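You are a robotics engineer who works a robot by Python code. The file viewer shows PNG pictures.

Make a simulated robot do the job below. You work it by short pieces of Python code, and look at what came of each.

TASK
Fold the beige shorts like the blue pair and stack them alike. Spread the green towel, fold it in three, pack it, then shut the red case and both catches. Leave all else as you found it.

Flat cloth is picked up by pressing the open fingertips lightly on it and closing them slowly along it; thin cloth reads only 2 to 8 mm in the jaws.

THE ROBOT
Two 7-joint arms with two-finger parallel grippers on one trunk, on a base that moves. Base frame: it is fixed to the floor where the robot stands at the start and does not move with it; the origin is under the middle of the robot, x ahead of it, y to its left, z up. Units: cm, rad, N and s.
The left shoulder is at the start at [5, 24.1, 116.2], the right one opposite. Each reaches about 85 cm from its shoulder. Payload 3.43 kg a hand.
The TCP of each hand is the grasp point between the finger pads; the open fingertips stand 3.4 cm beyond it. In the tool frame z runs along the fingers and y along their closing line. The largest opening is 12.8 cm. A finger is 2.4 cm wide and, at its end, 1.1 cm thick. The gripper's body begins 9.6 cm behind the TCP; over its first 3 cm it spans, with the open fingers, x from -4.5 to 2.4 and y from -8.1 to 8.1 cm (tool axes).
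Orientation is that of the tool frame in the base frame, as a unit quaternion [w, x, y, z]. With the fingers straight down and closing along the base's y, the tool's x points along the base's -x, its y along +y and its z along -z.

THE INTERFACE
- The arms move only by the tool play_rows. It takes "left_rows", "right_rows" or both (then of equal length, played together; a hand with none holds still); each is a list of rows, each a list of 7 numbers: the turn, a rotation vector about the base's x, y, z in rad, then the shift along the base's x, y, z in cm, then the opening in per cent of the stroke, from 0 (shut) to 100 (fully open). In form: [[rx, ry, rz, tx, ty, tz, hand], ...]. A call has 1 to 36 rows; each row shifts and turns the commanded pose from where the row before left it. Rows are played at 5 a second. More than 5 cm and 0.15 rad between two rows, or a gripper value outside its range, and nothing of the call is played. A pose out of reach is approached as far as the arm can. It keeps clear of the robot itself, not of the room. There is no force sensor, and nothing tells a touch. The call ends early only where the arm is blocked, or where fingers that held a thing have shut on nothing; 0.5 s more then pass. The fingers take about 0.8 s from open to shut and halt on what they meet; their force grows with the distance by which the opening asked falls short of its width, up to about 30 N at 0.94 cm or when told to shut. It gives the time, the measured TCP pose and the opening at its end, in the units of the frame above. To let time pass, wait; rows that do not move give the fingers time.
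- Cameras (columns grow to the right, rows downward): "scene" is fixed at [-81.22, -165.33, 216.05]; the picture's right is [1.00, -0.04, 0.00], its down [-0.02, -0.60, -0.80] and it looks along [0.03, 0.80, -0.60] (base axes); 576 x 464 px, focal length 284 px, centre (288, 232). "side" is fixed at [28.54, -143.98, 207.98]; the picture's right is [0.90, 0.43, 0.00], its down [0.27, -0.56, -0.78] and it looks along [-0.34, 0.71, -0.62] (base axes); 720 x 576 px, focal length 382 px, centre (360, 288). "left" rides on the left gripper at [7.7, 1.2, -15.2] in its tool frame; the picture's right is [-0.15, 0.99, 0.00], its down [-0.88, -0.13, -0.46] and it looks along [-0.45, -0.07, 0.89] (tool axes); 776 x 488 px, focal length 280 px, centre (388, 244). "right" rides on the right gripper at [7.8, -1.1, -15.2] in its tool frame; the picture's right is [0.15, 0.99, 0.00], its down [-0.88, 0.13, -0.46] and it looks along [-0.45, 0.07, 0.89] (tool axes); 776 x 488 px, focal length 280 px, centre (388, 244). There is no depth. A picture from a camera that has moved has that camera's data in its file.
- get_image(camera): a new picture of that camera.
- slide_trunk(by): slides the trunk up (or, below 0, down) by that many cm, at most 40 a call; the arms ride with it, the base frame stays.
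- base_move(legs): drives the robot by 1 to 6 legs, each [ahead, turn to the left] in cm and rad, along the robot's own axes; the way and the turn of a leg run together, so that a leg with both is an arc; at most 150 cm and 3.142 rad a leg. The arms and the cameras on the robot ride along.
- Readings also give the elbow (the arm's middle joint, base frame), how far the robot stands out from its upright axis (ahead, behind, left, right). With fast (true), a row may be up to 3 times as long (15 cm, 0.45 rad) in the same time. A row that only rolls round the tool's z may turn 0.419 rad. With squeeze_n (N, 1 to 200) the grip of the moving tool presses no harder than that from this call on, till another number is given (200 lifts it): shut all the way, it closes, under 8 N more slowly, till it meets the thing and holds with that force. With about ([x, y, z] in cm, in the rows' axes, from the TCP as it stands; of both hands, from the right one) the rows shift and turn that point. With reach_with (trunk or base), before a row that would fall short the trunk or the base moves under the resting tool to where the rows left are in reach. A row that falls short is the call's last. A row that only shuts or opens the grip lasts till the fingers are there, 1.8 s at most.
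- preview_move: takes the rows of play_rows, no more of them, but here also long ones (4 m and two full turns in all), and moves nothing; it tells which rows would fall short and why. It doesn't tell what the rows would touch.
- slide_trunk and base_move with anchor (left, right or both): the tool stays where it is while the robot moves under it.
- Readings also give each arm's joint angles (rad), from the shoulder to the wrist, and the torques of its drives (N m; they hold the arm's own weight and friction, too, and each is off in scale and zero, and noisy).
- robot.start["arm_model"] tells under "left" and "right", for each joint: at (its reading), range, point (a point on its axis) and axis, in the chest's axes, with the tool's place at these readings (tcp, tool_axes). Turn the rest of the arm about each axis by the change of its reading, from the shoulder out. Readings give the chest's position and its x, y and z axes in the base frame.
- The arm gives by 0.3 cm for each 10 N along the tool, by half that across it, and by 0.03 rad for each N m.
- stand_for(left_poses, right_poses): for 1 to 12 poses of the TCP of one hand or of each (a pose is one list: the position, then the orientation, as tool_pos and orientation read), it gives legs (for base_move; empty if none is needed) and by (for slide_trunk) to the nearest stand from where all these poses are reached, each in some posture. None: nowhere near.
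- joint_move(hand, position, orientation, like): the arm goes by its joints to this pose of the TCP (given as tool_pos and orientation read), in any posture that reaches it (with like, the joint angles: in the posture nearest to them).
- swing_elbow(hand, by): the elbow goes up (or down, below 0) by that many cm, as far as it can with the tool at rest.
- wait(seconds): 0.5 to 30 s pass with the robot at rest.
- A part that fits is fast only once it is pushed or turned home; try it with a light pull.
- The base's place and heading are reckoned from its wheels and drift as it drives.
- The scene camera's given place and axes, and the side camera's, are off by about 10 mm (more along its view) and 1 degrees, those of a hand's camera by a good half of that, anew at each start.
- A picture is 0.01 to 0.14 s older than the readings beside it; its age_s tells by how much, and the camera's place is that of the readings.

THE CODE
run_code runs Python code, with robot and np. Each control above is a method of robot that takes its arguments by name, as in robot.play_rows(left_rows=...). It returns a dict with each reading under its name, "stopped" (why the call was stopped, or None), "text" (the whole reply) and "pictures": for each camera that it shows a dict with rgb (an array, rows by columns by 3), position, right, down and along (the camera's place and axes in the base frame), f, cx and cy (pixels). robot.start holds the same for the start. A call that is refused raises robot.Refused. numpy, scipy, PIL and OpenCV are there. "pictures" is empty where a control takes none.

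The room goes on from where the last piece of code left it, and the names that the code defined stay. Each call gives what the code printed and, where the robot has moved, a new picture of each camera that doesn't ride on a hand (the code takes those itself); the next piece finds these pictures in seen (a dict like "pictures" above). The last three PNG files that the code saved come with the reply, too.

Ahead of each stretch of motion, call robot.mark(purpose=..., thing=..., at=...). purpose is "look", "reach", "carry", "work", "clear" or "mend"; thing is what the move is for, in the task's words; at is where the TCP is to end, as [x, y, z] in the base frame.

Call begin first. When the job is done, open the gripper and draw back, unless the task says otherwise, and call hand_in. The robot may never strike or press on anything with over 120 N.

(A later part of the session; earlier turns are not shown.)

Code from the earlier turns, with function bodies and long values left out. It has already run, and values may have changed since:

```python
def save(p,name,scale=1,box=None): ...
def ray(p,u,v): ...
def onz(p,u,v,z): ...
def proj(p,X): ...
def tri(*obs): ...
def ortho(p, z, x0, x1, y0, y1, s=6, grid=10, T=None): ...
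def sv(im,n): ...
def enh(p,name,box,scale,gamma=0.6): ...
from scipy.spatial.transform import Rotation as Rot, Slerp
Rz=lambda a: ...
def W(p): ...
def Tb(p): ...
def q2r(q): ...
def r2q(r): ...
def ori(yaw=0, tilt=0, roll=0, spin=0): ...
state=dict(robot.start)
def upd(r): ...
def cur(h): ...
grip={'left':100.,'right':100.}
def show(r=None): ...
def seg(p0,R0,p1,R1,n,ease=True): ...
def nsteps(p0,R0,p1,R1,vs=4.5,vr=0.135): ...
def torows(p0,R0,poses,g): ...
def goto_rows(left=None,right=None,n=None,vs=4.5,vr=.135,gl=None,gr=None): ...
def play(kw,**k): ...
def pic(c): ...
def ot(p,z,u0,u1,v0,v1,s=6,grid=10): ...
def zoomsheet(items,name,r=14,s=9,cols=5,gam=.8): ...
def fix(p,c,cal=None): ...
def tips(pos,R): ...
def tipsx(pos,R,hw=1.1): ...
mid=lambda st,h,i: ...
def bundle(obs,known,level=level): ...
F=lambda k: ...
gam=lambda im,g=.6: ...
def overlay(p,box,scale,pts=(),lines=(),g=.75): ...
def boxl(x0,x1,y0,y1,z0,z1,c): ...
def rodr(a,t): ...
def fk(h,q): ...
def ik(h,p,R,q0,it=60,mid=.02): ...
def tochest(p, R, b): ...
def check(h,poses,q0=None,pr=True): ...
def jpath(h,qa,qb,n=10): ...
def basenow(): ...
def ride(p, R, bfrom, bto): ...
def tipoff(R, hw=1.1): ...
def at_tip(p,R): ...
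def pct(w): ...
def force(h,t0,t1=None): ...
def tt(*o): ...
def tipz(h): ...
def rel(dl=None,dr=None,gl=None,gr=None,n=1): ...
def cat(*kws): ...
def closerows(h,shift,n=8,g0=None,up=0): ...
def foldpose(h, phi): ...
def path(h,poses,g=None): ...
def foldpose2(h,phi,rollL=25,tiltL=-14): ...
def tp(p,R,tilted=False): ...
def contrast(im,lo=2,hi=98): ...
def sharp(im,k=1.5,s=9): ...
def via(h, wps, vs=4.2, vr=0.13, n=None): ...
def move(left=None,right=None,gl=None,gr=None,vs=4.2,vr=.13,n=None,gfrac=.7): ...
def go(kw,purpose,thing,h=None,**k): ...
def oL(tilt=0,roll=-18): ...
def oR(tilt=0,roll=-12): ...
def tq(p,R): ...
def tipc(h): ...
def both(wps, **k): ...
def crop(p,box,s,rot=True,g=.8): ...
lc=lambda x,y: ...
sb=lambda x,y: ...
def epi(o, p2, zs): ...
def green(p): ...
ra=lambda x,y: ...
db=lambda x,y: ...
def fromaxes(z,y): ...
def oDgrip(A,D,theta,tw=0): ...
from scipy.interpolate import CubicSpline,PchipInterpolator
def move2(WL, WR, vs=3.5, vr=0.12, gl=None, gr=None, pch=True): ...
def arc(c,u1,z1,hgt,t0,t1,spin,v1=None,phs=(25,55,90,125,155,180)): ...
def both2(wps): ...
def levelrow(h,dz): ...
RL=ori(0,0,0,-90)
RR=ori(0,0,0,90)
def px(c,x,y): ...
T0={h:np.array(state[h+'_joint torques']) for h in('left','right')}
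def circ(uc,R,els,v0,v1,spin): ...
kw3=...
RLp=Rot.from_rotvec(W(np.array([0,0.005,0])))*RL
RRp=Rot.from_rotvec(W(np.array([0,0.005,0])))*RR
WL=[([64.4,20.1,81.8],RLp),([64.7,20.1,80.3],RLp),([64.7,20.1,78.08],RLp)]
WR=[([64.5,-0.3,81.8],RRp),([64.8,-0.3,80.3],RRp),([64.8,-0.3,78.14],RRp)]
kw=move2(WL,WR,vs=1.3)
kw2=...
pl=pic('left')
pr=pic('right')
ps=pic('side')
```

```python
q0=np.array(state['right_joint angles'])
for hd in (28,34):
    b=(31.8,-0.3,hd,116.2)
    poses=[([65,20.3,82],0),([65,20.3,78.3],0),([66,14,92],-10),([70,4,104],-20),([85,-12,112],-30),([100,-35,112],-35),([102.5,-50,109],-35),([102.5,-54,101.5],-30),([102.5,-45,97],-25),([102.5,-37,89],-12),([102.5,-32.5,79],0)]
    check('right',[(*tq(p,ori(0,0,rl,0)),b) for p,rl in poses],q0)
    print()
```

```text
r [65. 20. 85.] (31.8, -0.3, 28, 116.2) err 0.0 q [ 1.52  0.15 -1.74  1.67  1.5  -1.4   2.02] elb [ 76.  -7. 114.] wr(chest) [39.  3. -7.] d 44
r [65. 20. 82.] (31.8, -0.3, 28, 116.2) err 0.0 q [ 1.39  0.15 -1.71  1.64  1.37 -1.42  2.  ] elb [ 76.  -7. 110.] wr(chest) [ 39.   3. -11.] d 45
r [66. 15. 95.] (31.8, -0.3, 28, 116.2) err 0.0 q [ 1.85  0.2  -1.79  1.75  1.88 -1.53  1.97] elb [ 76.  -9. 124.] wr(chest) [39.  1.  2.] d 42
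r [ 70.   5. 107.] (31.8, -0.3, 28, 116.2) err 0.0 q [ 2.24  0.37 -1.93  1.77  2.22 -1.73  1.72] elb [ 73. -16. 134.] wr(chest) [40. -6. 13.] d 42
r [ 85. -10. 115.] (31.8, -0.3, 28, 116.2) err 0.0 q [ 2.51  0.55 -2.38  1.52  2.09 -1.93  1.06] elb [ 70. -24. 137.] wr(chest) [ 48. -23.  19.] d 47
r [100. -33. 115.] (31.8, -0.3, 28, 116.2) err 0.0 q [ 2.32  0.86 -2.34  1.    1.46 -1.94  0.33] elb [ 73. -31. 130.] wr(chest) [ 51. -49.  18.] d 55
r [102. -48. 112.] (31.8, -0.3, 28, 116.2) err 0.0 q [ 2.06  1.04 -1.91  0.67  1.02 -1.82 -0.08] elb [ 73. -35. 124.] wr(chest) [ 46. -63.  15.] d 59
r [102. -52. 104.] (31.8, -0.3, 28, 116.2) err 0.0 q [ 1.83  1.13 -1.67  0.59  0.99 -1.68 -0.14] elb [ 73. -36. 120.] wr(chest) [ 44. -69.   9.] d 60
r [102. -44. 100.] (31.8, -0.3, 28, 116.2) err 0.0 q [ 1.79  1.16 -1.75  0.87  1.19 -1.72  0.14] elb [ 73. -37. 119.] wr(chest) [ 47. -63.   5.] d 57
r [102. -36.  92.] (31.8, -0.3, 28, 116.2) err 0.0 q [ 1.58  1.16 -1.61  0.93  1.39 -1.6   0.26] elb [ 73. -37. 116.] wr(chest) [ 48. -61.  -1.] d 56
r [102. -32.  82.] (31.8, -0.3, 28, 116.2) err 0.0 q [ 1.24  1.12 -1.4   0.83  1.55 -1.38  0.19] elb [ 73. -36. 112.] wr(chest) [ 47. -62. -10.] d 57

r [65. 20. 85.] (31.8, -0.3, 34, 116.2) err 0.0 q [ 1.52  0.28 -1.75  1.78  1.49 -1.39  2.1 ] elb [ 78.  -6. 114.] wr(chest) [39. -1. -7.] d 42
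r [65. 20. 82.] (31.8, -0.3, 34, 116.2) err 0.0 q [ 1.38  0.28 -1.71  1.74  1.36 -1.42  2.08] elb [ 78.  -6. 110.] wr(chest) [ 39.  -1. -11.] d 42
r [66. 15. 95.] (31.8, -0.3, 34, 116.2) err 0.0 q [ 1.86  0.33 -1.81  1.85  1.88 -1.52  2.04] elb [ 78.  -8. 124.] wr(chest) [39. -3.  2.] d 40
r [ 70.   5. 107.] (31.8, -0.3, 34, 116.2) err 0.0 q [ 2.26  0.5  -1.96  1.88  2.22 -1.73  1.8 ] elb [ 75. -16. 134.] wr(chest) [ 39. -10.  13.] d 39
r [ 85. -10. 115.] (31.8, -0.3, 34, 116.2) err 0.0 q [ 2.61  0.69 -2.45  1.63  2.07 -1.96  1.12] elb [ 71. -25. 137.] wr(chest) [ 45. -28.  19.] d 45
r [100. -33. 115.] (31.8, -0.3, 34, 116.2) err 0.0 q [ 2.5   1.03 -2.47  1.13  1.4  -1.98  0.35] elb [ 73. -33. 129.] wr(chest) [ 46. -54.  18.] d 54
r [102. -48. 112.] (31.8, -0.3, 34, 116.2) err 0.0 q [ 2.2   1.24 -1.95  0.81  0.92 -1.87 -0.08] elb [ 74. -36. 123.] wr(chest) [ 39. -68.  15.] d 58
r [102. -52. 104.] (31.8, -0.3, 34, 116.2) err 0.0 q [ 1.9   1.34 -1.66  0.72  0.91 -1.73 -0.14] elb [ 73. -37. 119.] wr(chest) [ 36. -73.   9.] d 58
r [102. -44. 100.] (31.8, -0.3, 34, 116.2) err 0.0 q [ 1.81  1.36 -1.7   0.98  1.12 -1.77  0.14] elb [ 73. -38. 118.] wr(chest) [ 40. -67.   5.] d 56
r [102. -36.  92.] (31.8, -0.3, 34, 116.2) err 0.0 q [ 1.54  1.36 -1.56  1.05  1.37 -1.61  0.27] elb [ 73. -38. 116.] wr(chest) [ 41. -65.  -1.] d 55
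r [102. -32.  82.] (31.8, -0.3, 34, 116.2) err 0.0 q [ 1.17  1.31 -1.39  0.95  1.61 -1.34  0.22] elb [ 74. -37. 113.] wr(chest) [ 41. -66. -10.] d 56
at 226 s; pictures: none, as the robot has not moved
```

```python
b0=basenow();b1=(b0[0],b0[1],33.0,b0[3])
pR,RRr=ride([65.3,20.3,84.0],ori(0,0,0,0),b1,b0)
print(pR)
WL=[([63.0,20.3,81.5],RL),([62.5,26,88],ori(0,0,0,-80)),([60,34,93],ori(0,0,0,-55)),([58,38,95],ori(0,0,0,-30))]
WR=[([63.2,-0.2,81.5],RR),([65,0.5,85],ori(0,0,0,70)),([68.3,2.8,85.5],ori(0,0,0,25)),(pR,RRr)]
kw=move2(WL,WR,vs=4.0,vr=.125,gr=pct(4.8))
for h in kw:
    for row in kw[h][:2]: row[6]=grip[h[:-5]]
print(np.abs(np.array(kw['right_rows'])[:,:3]).max(),len(kw['right_rows']))
r=go(kw,'reach','green towel')
if r is not None:
    robot.mark(purpose='reach',thing='green towel',at=W(np.array([65.3,20.3,87.4])).tolist())
    r=upd(robot.base_move(legs=[[0,float(np.radians(33.0-b0[2]))]]));show(r);print(r['stopped'])
    print(tipc('left'),tipc('right'),basenow())
    pr=pic('right');ps=pic('side')
    sv(gam(np.asarray(pr['rgb']),.8),'a.png')
    sv(np.hstack([ot(fix(pr,'right'),78.0,50,85,-10,30,14,5),ot(fix(ps,'side'),78.0,50,85,-10,30,14,5)]),'b.png')
```

```text
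[70.72325813  5.39000099 84.        ]
rows 20 sep 20.4 36.7
0.12441083237395811 20
left uvz [57.83 38.05 98.15] z-axis [-0.   -0.01 -1.  ] y-axis [ 0.5   0.87 -0.01] w 5.92 elbow [ 33.  55. 119.] q [ 2.05  1.42 -1.87  2.27  1.74 -1.66  0.15]
right uvz [70.56  5.39 87.17] z-axis [-0.01  0.   -1.  ] y-axis [ 0.4   0.92 -0.  ] w 4.67 elbow [ 71. -23. 122.] q [ 1.78  0.21 -1.97  1.77  1.72 -1.18  2.07]
base uv [31.8 -0.3] hd 0.17 chest z 116.18 t 231.5
left uvz [40.57 45.21 98.17] z-axis [ 0.   -0.01 -1.  ] y-axis [ 0.11  0.99 -0.01] w 5.92 elbow [ 11.  51. 119.] q [ 2.05  1.42 -1.87  2.27  1.74 -1.66  0.15]
right uvz [65.21 20.26 87.17] z-axis [-0.01 -0.   -1.  ] y-axis [-0.  1. -0.] w 4.67 elbow [ 77.  -5. 122.] q [ 1.78  0.21 -1.97  1.78  1.72 -1.18  2.07]
base uv [32. -0.] hd 0.582 chest z 116.18 t 233.2
None
[40.57 45.19 94.77] [65.19 20.26 83.77] (32.01, -0.02, 33.35, 116.18)
at 233 s; pictures: scene, side, a.png, b.png
```

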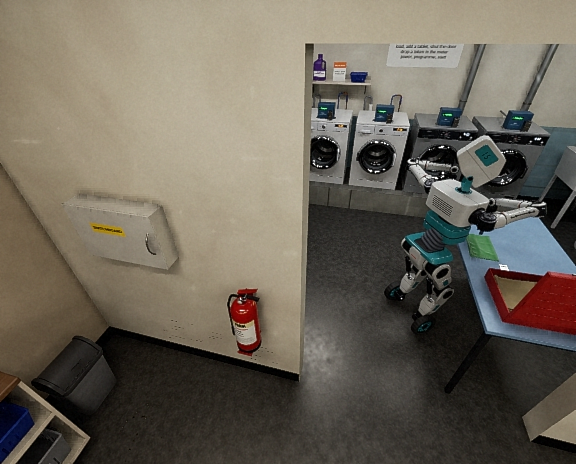

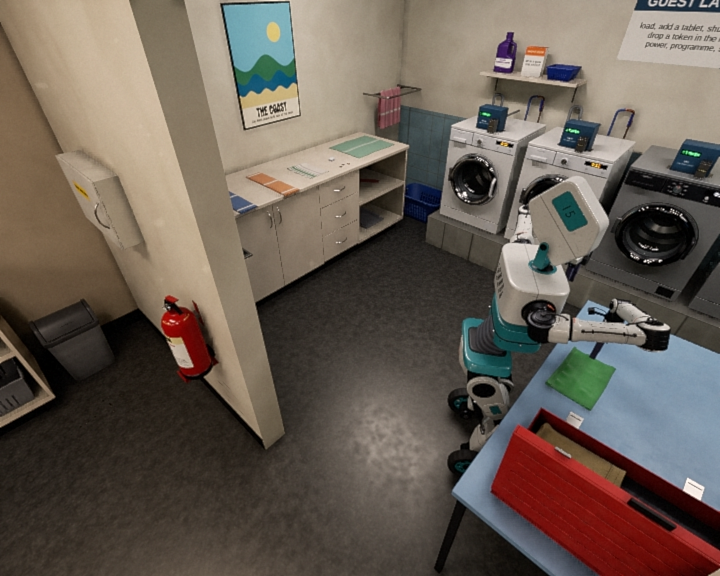

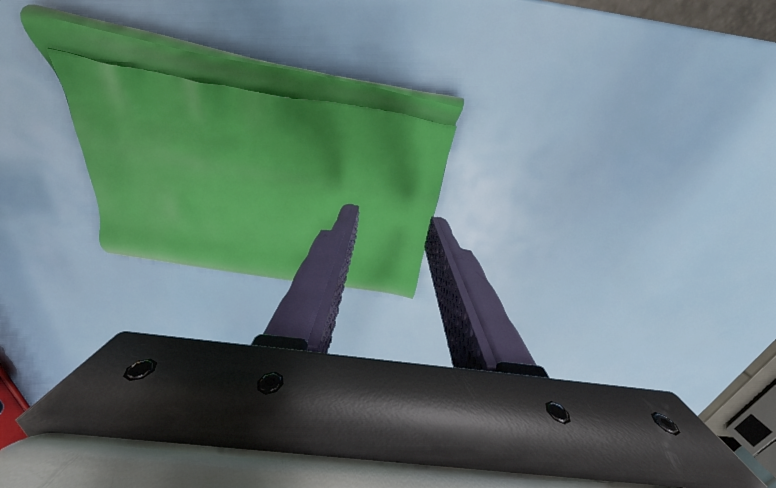

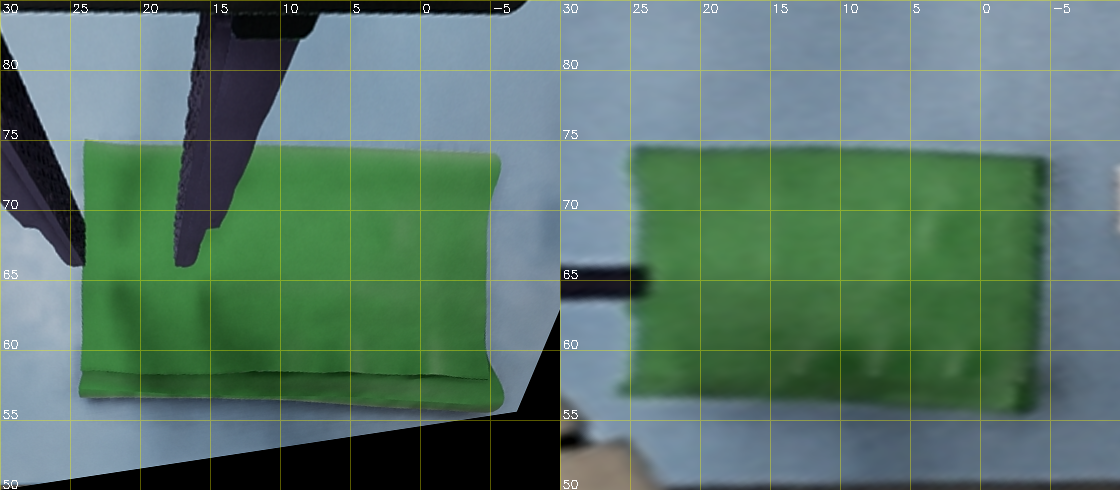

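```python
T0['right']=np.array(state['right_joint torques'])
RP=ori(-1.6,0,0,0)
kw=move(right=[tq([65.6,20.0,80.5],RP),tq([65.6,20.0,78.0],RP)],n=5)
r=go(kw,'reach','green towel')
print(tipc('right'),force('right',T0['right']),Tb(cur('right')[1].apply([0,1,0])).round(4))
if r is not None and tipc('right')[2]>78.2:
    r=go(cat(levelrow('right',0),closerows('right',[0,-2.1,0],11)),'reach','green towel')
    print(tipc('right'),force('right',T0['right']))
pr=pic('right');ps=pic('side')
sv(gam(np.asarray(pr['rgb']),.8),'a.png')
sv(crop(ps,(530,335,630,425),9,False),'c.png')
```

```text
left uvz [40.47 45.18 98.22] z-axis [ 0. -0. -1.] y-axis [ 0.11  0.99 -0.  ] w 5.92 elbow [ 11.  51. 119.] q [ 2.05  1.42 -1.87  2.27  1.74 -1.66  0.15]
right uvz [65.52 20.04 81.8 ] z-axis [ 0.01  0.   -1.  ] y-axis [0.02 1.   0.  ] w 4.65 elbow [ 77.  -4. 119.] q [ 1.68  0.19 -2.04  1.74  1.6  -1.11  2.12]
base uv [32. -0.] hd 0.582 chest z 116.21 t 234.4
[65.54 20.06 78.4 ] [ -1.1   2.3 -12.5] [0.0224 0.9997 0.0049]
left uvz [40.48 45.23 98.17] z-axis [ 0.   -0.01 -1.  ] y-axis [ 0.11  0.99 -0.01] w 5.92 elbow [ 11.  51. 119.] q [ 2.05  1.42 -1.87  2.27  1.75 -1.66  0.15]
right uvz [65.54 18.19 81.82] z-axis [-0.    0.01 -1.  ] y-axis [0.03 1.   0.01] w 0.7 elbow [ 78.  -6. 119.] q [ 1.71  0.24 -2.07  1.81  1.59 -1.09  2.15]
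base uv [32. -0.] hd 0.582 chest z 116.07 t 237.2
[65.53 18.21 78.42] [-1.  -2.  -9.2]
at 237 s; pictures: scene, side, a.png, c.png
```

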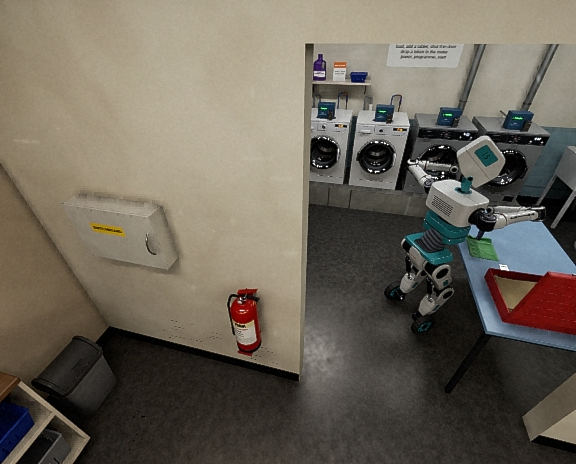

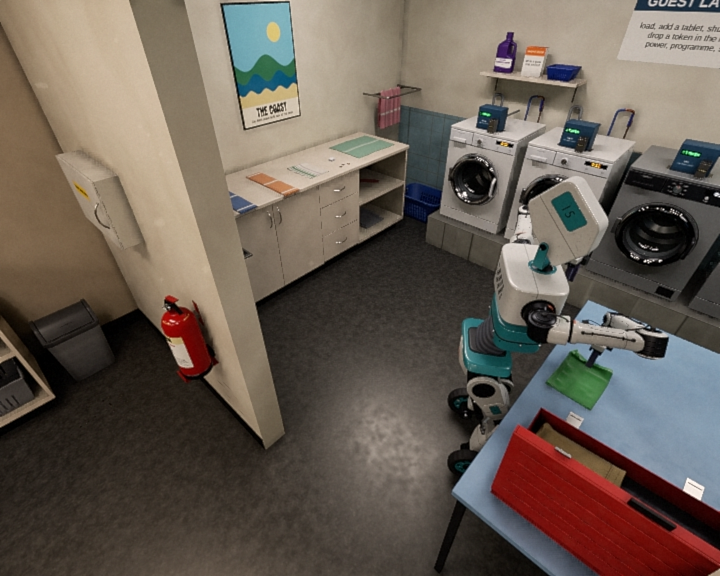

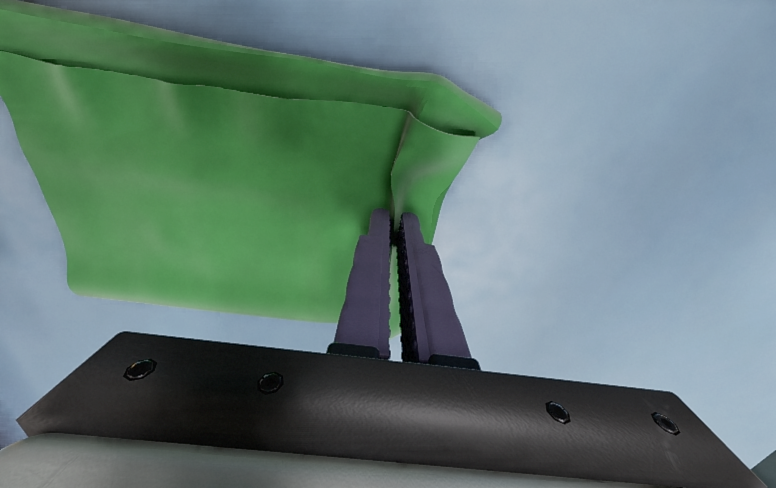

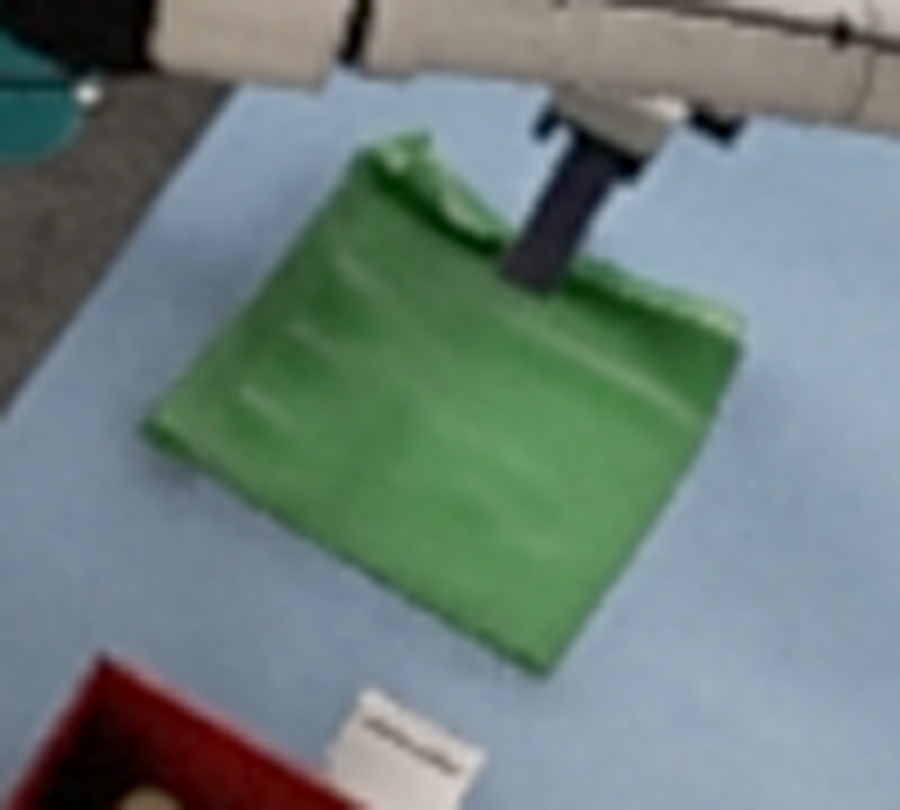

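```python
def move1(h,WP,vs=3.5,vr=.12,g=None,pch=False,ease=.4):
    A=[(tipc(h),cur(h)[1])]+list(WP)
    d=[max(np.linalg.norm(np.array(A[i+1][0],float)-A[i][0])/vs,(A[i+1][1]*A[i][1].inv()).magnitude()/vr) for i in range(len(WP))]
    s=np.r_[0,np.cumsum(d)];n=int(np.ceil(s[-1]*(1+ease/2)))
    t=np.arange(1,n+1)/n;t=np.minimum(1,(1-ease)*t+ease*(3*t*t-2*t**3))*s[-1]
    f=(PchipInterpolator if pch else CubicSpline)(s,np.array([x[0] for x in A],float));sl=Slerp(s,Rot.concatenate([x[1] for x in A]))
    g=grip[h] if g is None else g
    print('rows',n)
    return path(h,[tq(f(x),sl(x)) for x in t],grip[h]+(g-grip[h])*np.clip(np.arange(1,n+1)/(.7*n),0,1))
WP=[([65.55,17.3,84.5],ori(-1.6,0,-4,0)),([65.5,13.8,91.5],ori(-1.6,0,-10,0)),([65.4,7.8,98],ori(-1.6,0,-15,0)),([66.5,2.5,103.5],ori(-1.6,0,-20,0)),([73,-2,109],ori(-1,0,-24,0)),([84,-7,112.5],ori(0,0,-28,0))]
kw=move1('right',WP,vs=2.8,ease=.6)
r=go(kw,'carry','green towel')
print(tipc('right'))
pr=pic('right');ps=pic('side');pc=pic('scene')
sv(gam(np.asarray(pr['rgb']),.8),'a.png')
sv(np.hstack([crop(ps,(540,270,700,430),4,False),crop(pc,(470,180,576,286),640/106,False)[:640]]),'c.png')
```

```text
rows 25
left uvz [40.51 45.23 98.16] z-axis [ 0.   -0.01 -1.  ] y-axis [ 0.11  0.99 -0.01] w 5.92 elbow [ 11.  51. 119.] q [ 2.05  1.42 -1.87  2.27  1.74 -1.66  0.15]
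right uvz [ 84.04  -5.66 115.12] z-axis [ 0.   -0.48 -0.88] y-axis [-0.    0.88 -0.48] w 0.65 elbow [ 73. -22. 136.] q [ 2.46  0.63 -2.25  1.56  2.08 -2.01  1.21]
base uv [32. -0.] hd 0.582 chest z 116.19 t 242.6
[ 84.04  -7.28 112.13]
at 243 s; pictures: scene, side, a.png, c.png
```

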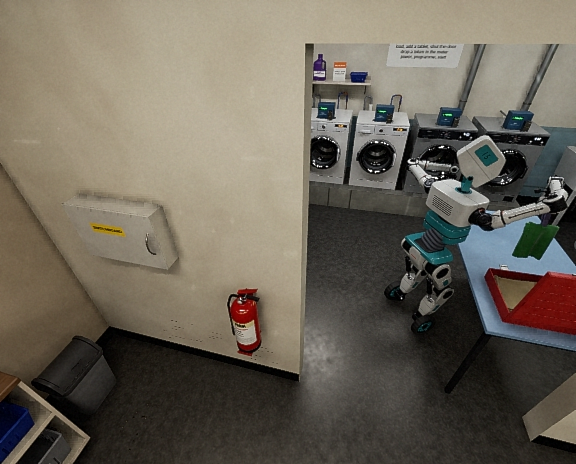

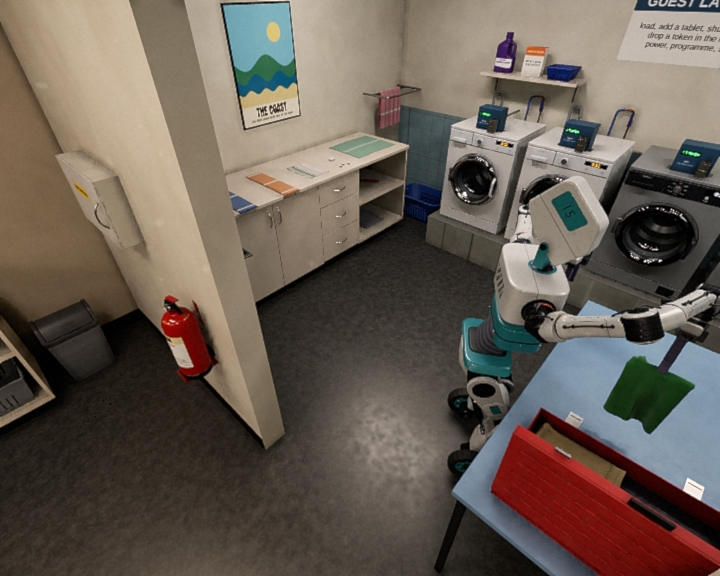

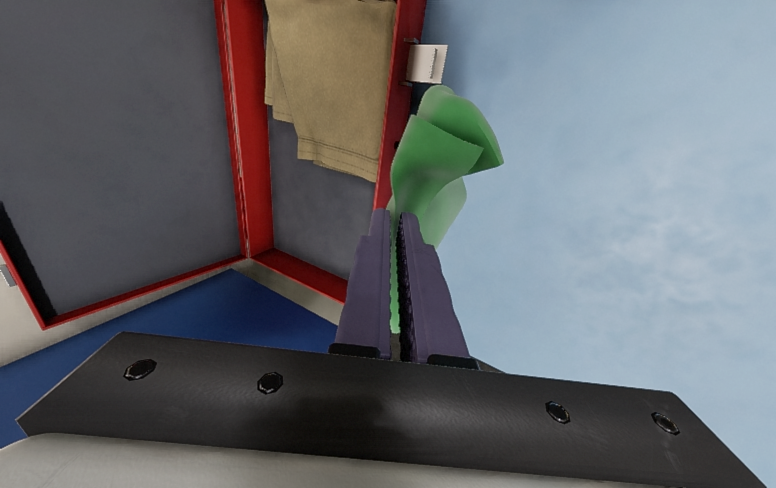

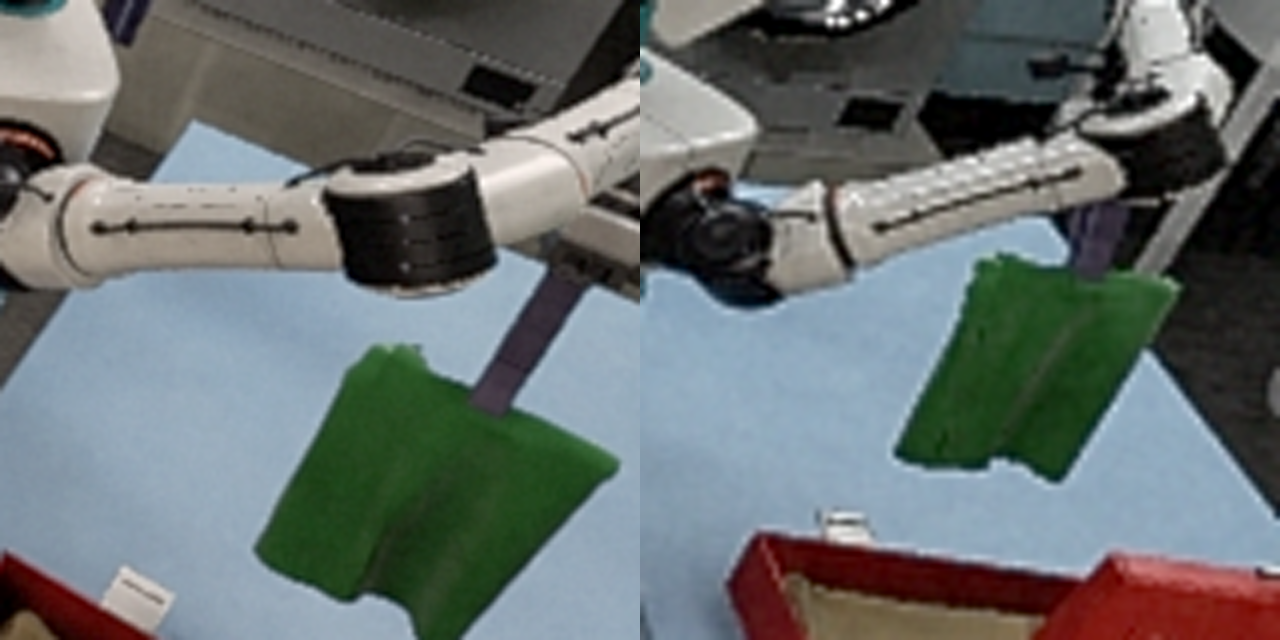

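```python
fs=fix(ps,'side');fc=fix(pc,'scene');fr=fix(pr,'right')
S=lambda x,y:(fs,540+x/4,270+y/4); C=lambda x,y:(fc,470+(x-640)/6.038,180+y/6.038)
for n,a,b in(('near bot',(255,548),(895,457)),('mid',(362,595),(992,465)),('groove',(385,593),(1010,457)),('far bot',(428,650),(1057,481)),('top far',(618,466),(1180,285)),('top near',(345,378),(975,270)),('tip',(490,412),(1090,278))):
    print(n,tt(S(*a),C(*b)))
for n,x in(('shorts far edge',(298,158)),('shorts far edge2',(376,181))):
    print(n,[Tb(onz(fr,*x,z)).round(1) for z in(79,80,81)])
for n,x,z in(('floor corner',(273,248),78),('rim corner',(250,258),86)):
    print(n,Tb(onz(fr,*x,z)).round(1))
sv(np.hstack([ot(fr,78.0,55,125,-65,-10,9,5),ot(fr,86.0,55,125,-65,-10,9,5)]),'b.png')
sv(crop(pr,(360,20,520,260),4,False),'a.png')
```

```text
near bot (array([76.5 , -9.41, 88.18]), [0.07, 0.07])
mid (array([ 84.69, -10.14,  89.88]), [0.17, 0.17])
groove (array([85.91, -9.87, 91.11]), [0.2, 0.2])
far bot (array([ 90.08, -11.92,  90.07]), [0.1, 0.1])
top far (array([ 92.65,  -6.41, 112.09]), [0.35, 0.35])
top near (array([ 74.99,  -7.98, 110.69]), [1.26, 1.26])
tip (array([ 84.38,  -7.46, 112.28]), [0.26, 0.26])
shorts far edge [array([ 90.7, -48.1,  79. ]), array([ 90.4, -47.2,  80. ]), array([ 90.1, -46.2,  81. ])]
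shorts far edge2 [array([ 90.7, -27.2,  79. ]), array([ 90.4, -26.6,  80. ]), array([ 90.2, -26.1,  81. ])]
floor corner [118.5 -58.4  78. ]
rim corner [118.2 -57.9  86. ]
at 243 s; pictures: b.png, a.png
```

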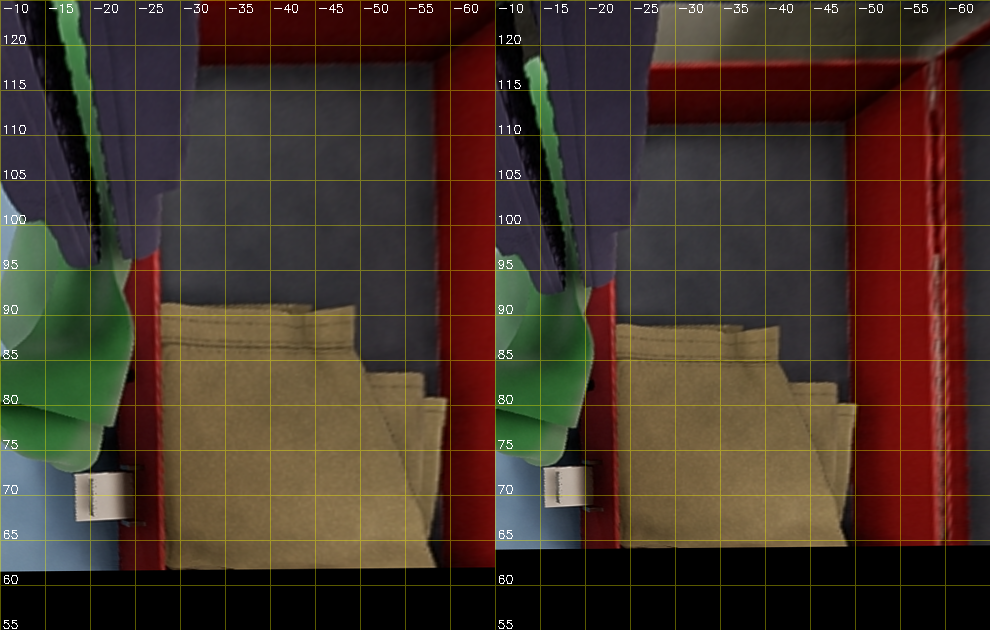

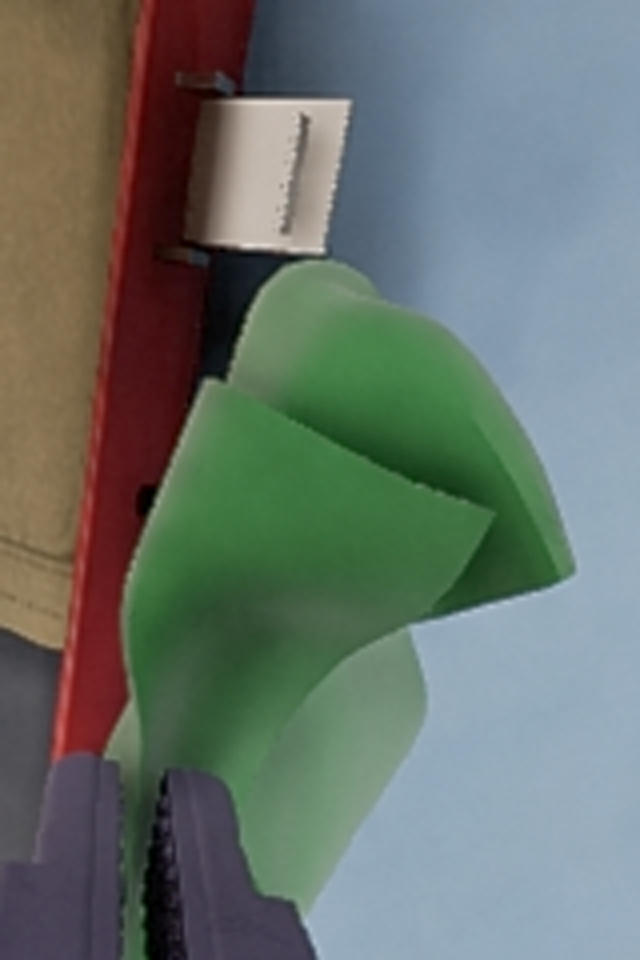

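```python
WP=[([94,-16,114.3],ori(0,0,-31,0)),([101,-32,114.5],ori(0,0,-34,0)),([103,-46,111.5],ori(0,0,-35,0)),([103.2,-52,104.0],ori(0,0,-33,0))]
kw=move1('right',WP,vs=3.0,ease=.8)
r=go(kw,'carry','green towel')
print(tipc('right'))
pr=pic('right');ps=pic('side');pc=pic('scene')
sv(gam(np.asarray(pr['rgb']),.8),'a.png')
sv(np.hstack([crop(ps,(560,370,720,530),4,False),crop(pc,(470,220,576,326),640/106,False)[:640]]),'c.png')
```

```text
rows 26
left uvz [40.52 45.23 98.17] z-axis [ 0.   -0.01 -1.  ] y-axis [ 0.11  0.99 -0.01] w 5.92 elbow [ 11.  51. 119.] q [ 2.05  1.42 -1.87  2.27  1.74 -1.66  0.15]
right uvz [103.23 -50.08 106.76] z-axis [-0.   -0.55 -0.84] y-axis [ 0.    0.84 -0.55] w 0.62 elbow [ 74. -36. 122.] q [ 2.18  1.24 -2.15  0.74  1.11 -1.71 -0.05]
base uv [32. -0.] hd 0.582 chest z 116.17 t 250.4
[103.22 -51.95 103.92]
at 250 s; pictures: scene, side, a.png, c.png
```

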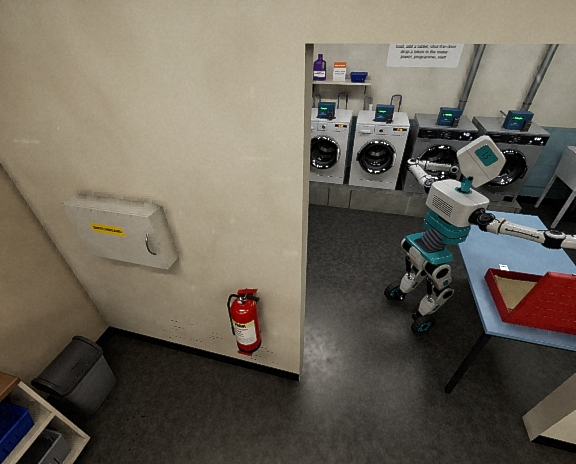

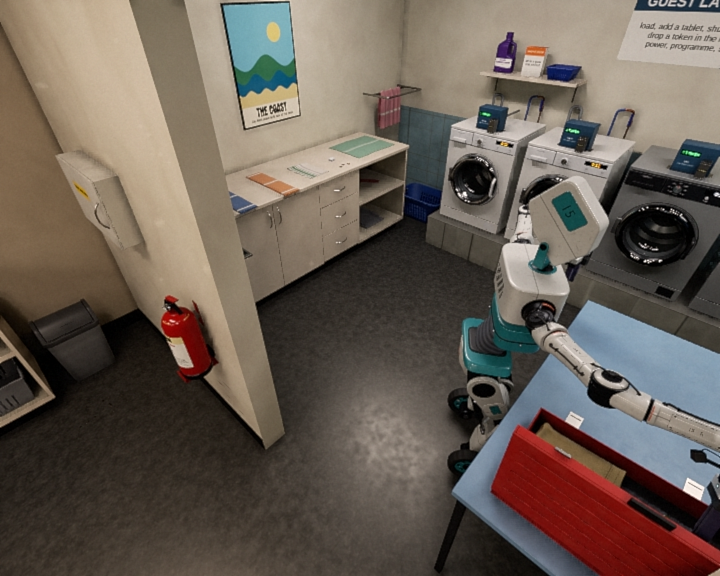

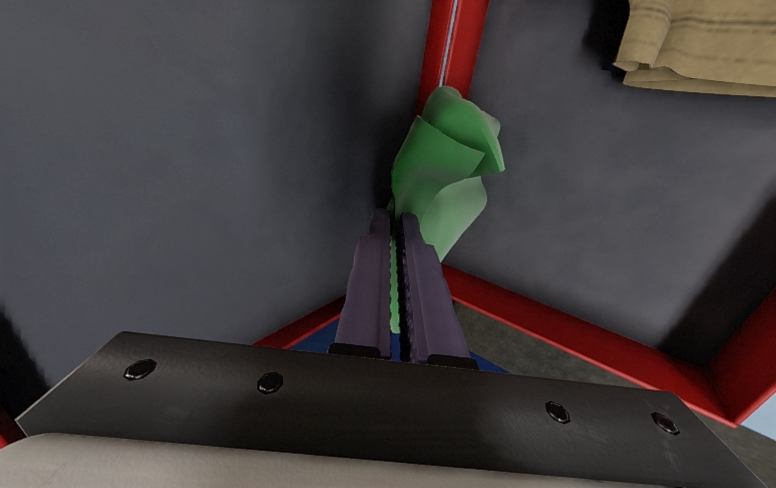

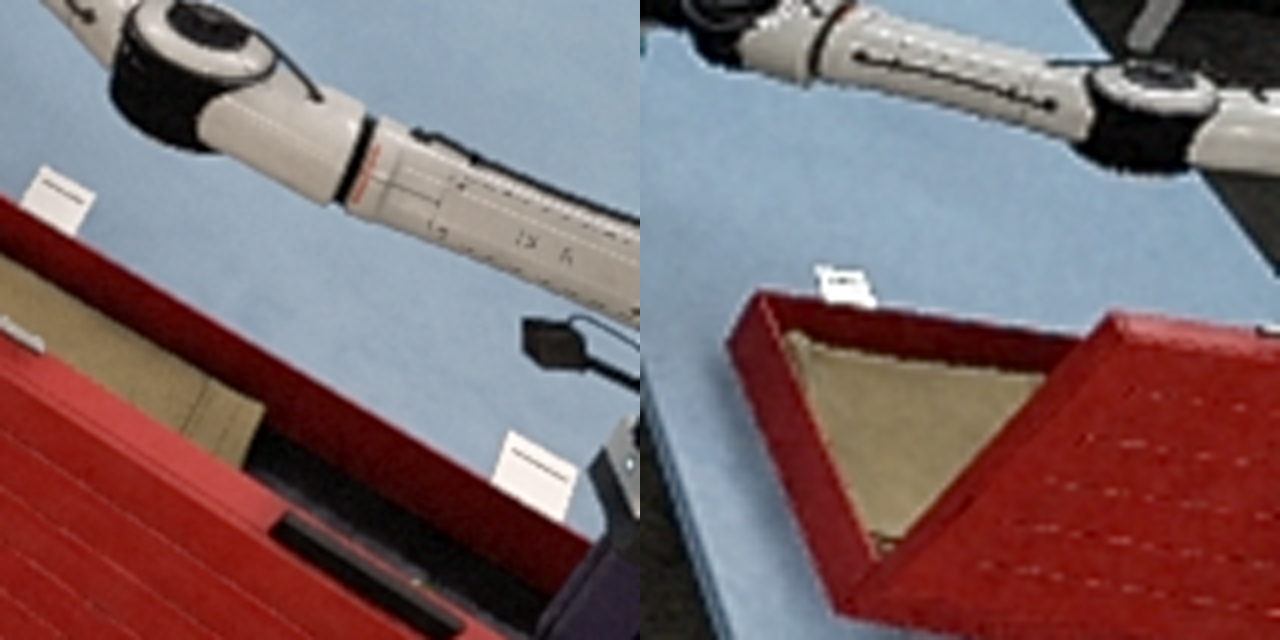

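```python
fr=fix(pr,'right')
for x in((486,185),(486,200),(499,122),(442,262)): print(x,[Tb(onz(fr,*x,z)).round(1) for z in(80,82,85)])
WP=[([103.2,-51.0,101.2],ori(0,0,-33,0)),([103.2,-47.3,98.4],ori(0,0,-31,0)),([103.2,-42.5,94.8],ori(0,0,-27,0)),([103.2,-38.2,90.2],ori(0,0,-20,0))]
kw=move1('right',WP,vs=1.9,ease=.4)
r=go(kw,'carry','green towel')
print(tipc('right'))
pr=pic('right');ps=pic('side')
sv(gam(np.asarray(pr['rgb']),.8),'a.png')
sv(ot(fix(pr,'right'),78.5,85,122,-62,-20,18,5),'b.png')
```

```text
(486, 185) [array([103.6, -51.8,  80. ]), array([103.2, -51.4,  82. ]), array([102.6, -50.8,  85. ])]
(486, 200) [array([105.5, -51.3,  80. ]), array([105. , -50.9,  82. ]), array([104.3, -50.3,  85. ])]
(499, 122) [array([ 95.8, -52.6,  80. ]), array([ 95.8, -52.1,  82. ]), array([ 95.8, -51.4,  85. ])]
(442, 262) [array([117.1, -55. ,  80. ]), array([116. , -54.4,  82. ]), array([114.4, -53.5,  85. ])]
rows 13
left uvz [40.52 45.23 98.16] z-axis [ 0.   -0.01 -1.  ] y-axis [ 0.11  0.99 -0.01] w 5.92 elbow [ 11.  51. 119.] q [ 2.05  1.42 -1.87  2.27  1.74 -1.66  0.15]
right uvz [103.16 -37.03  93.37] z-axis [ 0.   -0.34 -0.94] y-axis [ 0.    0.94 -0.34] w 0.62 elbow [ 74. -36. 119.] q [ 1.9   1.26 -2.09  1.03  1.43 -1.56  0.33]
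base uv [32. -0.] hd 0.582 chest z 116.27 t 254.0
[103.16 -38.18  90.17]
at 254 s; pictures: scene, side, a.png, b.png
```

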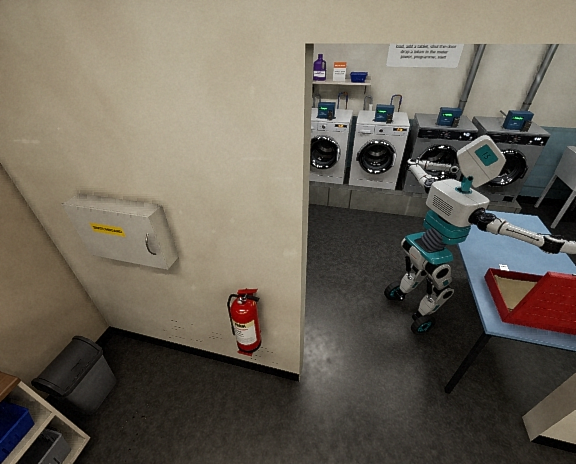

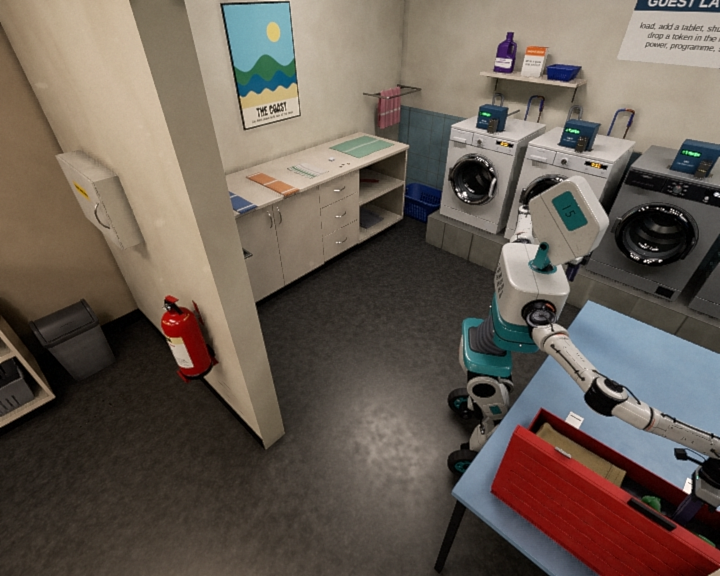

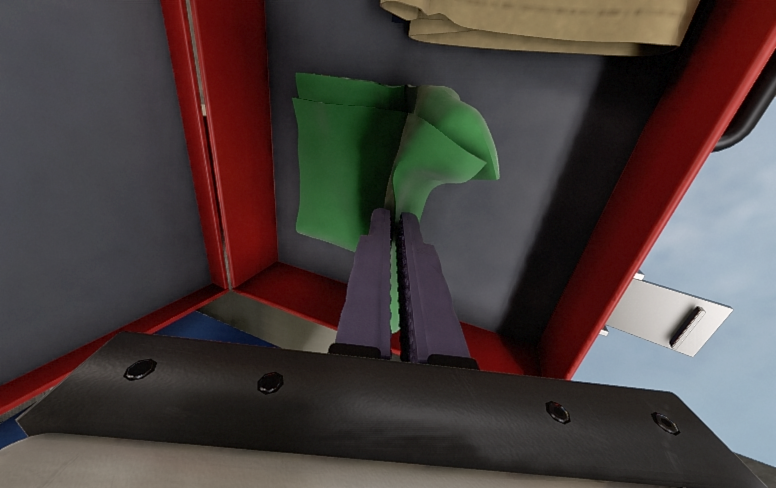

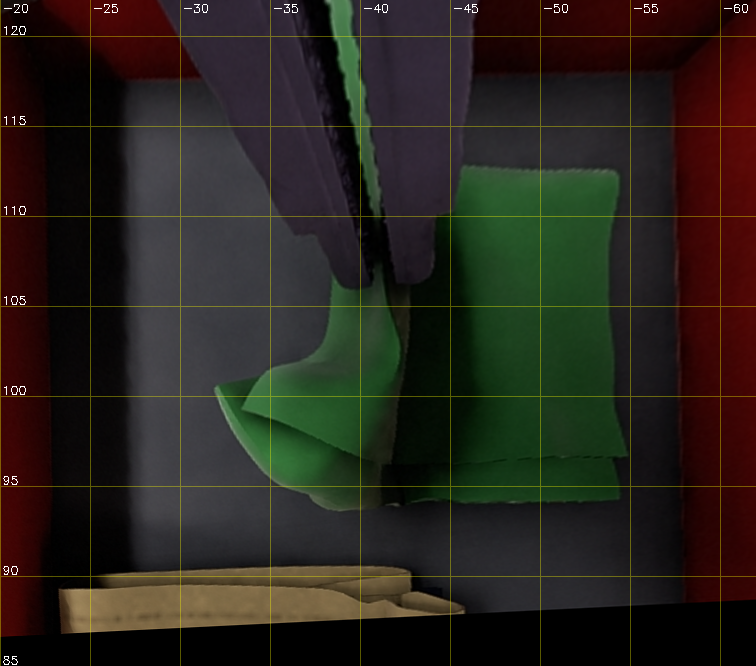

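```python
fr=fix(pr,'right')
for x in((571,380),(600,325),(700,168),(550,350),(776,30)): print(x,[Tb(onz(fr,*x,z)).round(1) for z in(85,86)])
pfar=pr
T0['right']=np.array(state['right_joint torques'])
WP=[([103.2,-34.8,86.0],ori(0,0,-12,0)),([103.2,-32.4,82.0],ori(0,0,-4,0)),([103.2,-31.6,78.8],ori(0,0,0,0))]
kw=move1('right',WP,vs=1.7,ease=.4)
r=go(kw,'carry','green towel')
print(tipc('right'),force('right',T0['right']),Tb(cur('right')[1].apply([0,1,0])).round(4))
pr=pic('right');ps=pic('side')
sv(gam(np.asarray(pr['rgb']),.8),'a.png')
sv(ot(fix(pr,'right'),78.5,85,122,-62,-20,18,5),'b.png')
```

```text
(571, 380) [array([114.8, -21.3,  85. ]), array([114. , -21.9,  86. ])]
(600, 325) [array([108.7, -21.7,  85. ]), array([108.1, -22.2,  86. ])]
(700, 168) [array([ 96.5, -21.7,  85. ]), array([ 96.4, -22.2,  86. ])]
(550, 350) [array([112.5, -23.9,  85. ]), array([111.7, -24.3,  86. ])]
(776, 30) [array([ 89.8, -22.1,  85. ]), array([ 90.1, -22.6,  86. ])]
rows 10
left uvz [40.44 45.27 98.13] z-axis [ 0.   -0.01 -1.  ] y-axis [ 0.11  0.99 -0.01] w 5.92 elbow [ 11.  51. 119.] q [ 2.05  1.42 -1.87  2.27  1.74 -1.66  0.15]
right uvz [103.21 -31.54  82.55] z-axis [ 0. -0. -1.] y-axis [-0.  1. -0.] w 0.62 elbow [ 75. -35. 115.] q [ 1.55  1.24 -1.98  0.9   1.84 -1.24  0.2 ]
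base uv [32. -0.] hd 0.582 chest z 116.28 t 256.9
[103.23 -31.54  79.15] [-0.9 -4.  -4.8] [-0.002   1.     -0.0014]
at 257 s; pictures: scene, side, a.png, b.png
```

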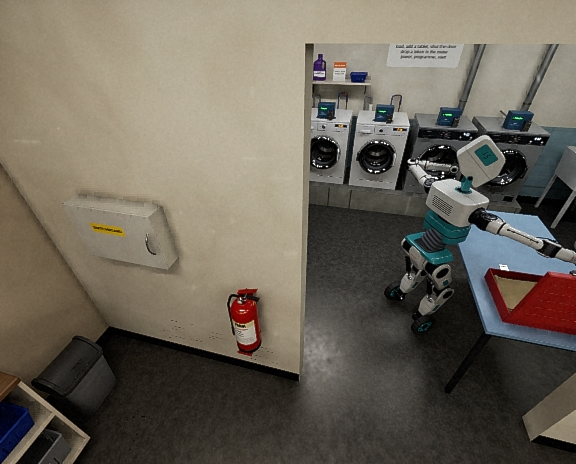

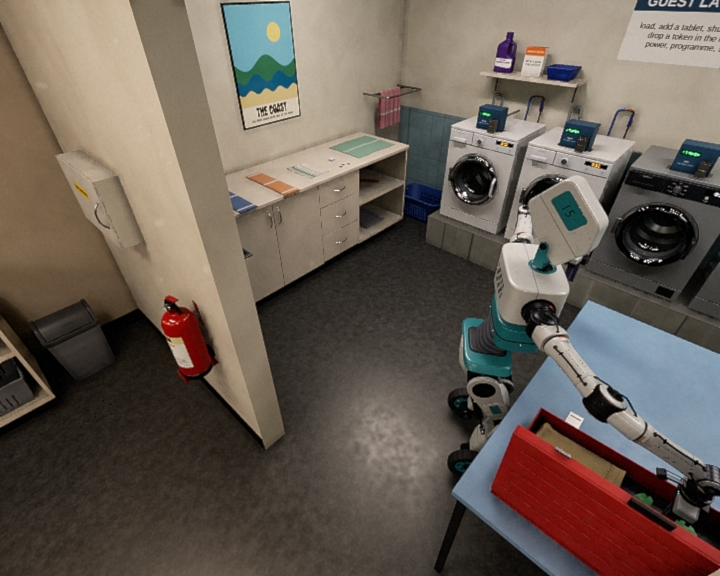

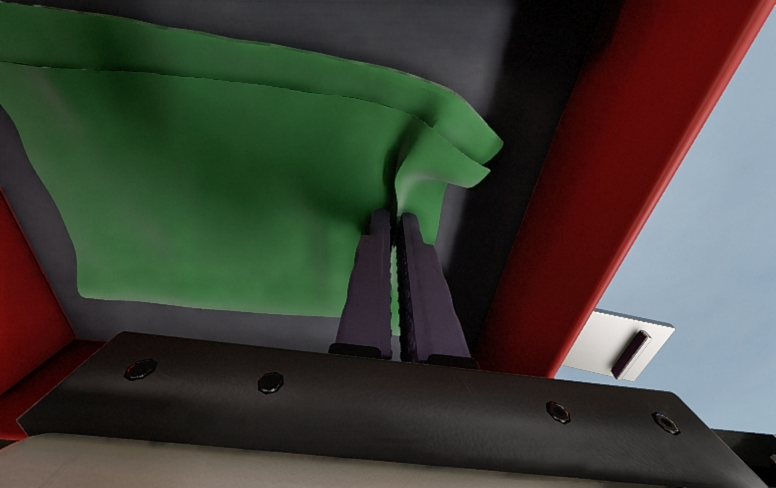

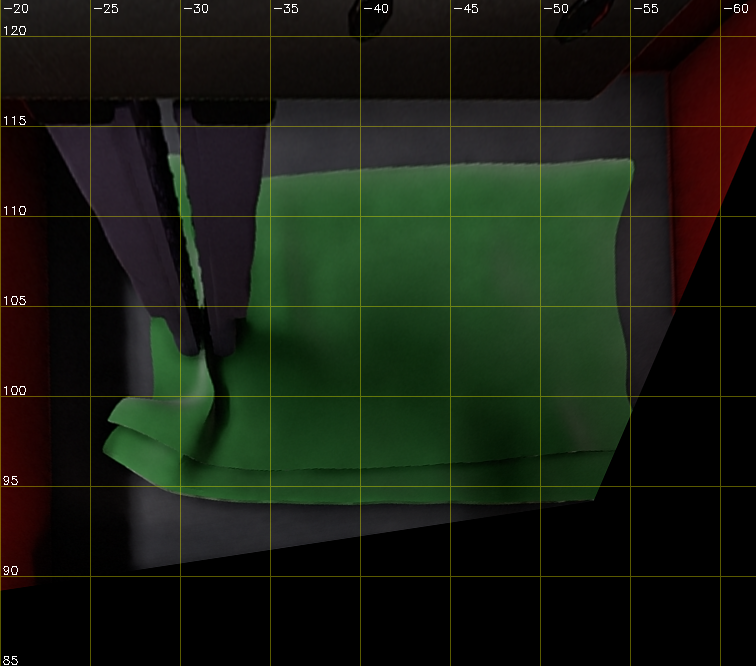

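```python
rows=[[0,0,0,0,0,0.12,float(pct(1.3))]]+[[0,0,0,*map(float,W(np.array([0,d,0]))),float(pct(w))] for d,w in((0.3,2.0),(0.35,2.7),(0.35,3.4),(0.35,4.1),(0.35,4.8),(0.35,4.8),(0,4.8))]
rows+=[[0,0,0,*map(float,W(np.array([0,d,z]))),float(pct(4.8))] for d,z in((0,1.2),(-0.3,2.5),(-0.5,3.5),(-0.3,3.5),(0,2.0))]
r=go({'right_rows':rows},'clear','green towel')
print(tipc('right'))
pr=pic('right');ps=pic('side')
sv(gam(np.asarray(pr['rgb']),.7),'a.png')
sv(gam(ot(fix(pr,'right'),78.8,80,122,-62,-12,16,5),.7),'b.png')
```

```text
left uvz [40.52 45.24 98.16] z-axis [ 0.   -0.01 -1.  ] y-axis [ 0.11  0.99 -0.01] w 5.92 elbow [ 11.  51. 119.] q [ 2.05  1.42 -1.87  2.27  1.74 -1.66  0.15]
right uvz [103.15 -30.74  95.12] z-axis [ 0.  0. -1.] y-axis [-0.  1.  0.] w 4.83 elbow [ 74. -37. 119.] q [ 1.91  1.29 -1.98  1.    1.69 -1.55  0.26]
base uv [32. -0.] hd 0.582 chest z 116.34 t 260.0
[103.17 -30.74  91.72]
at 260 s; pictures: scene, side, a.png, b.png
```

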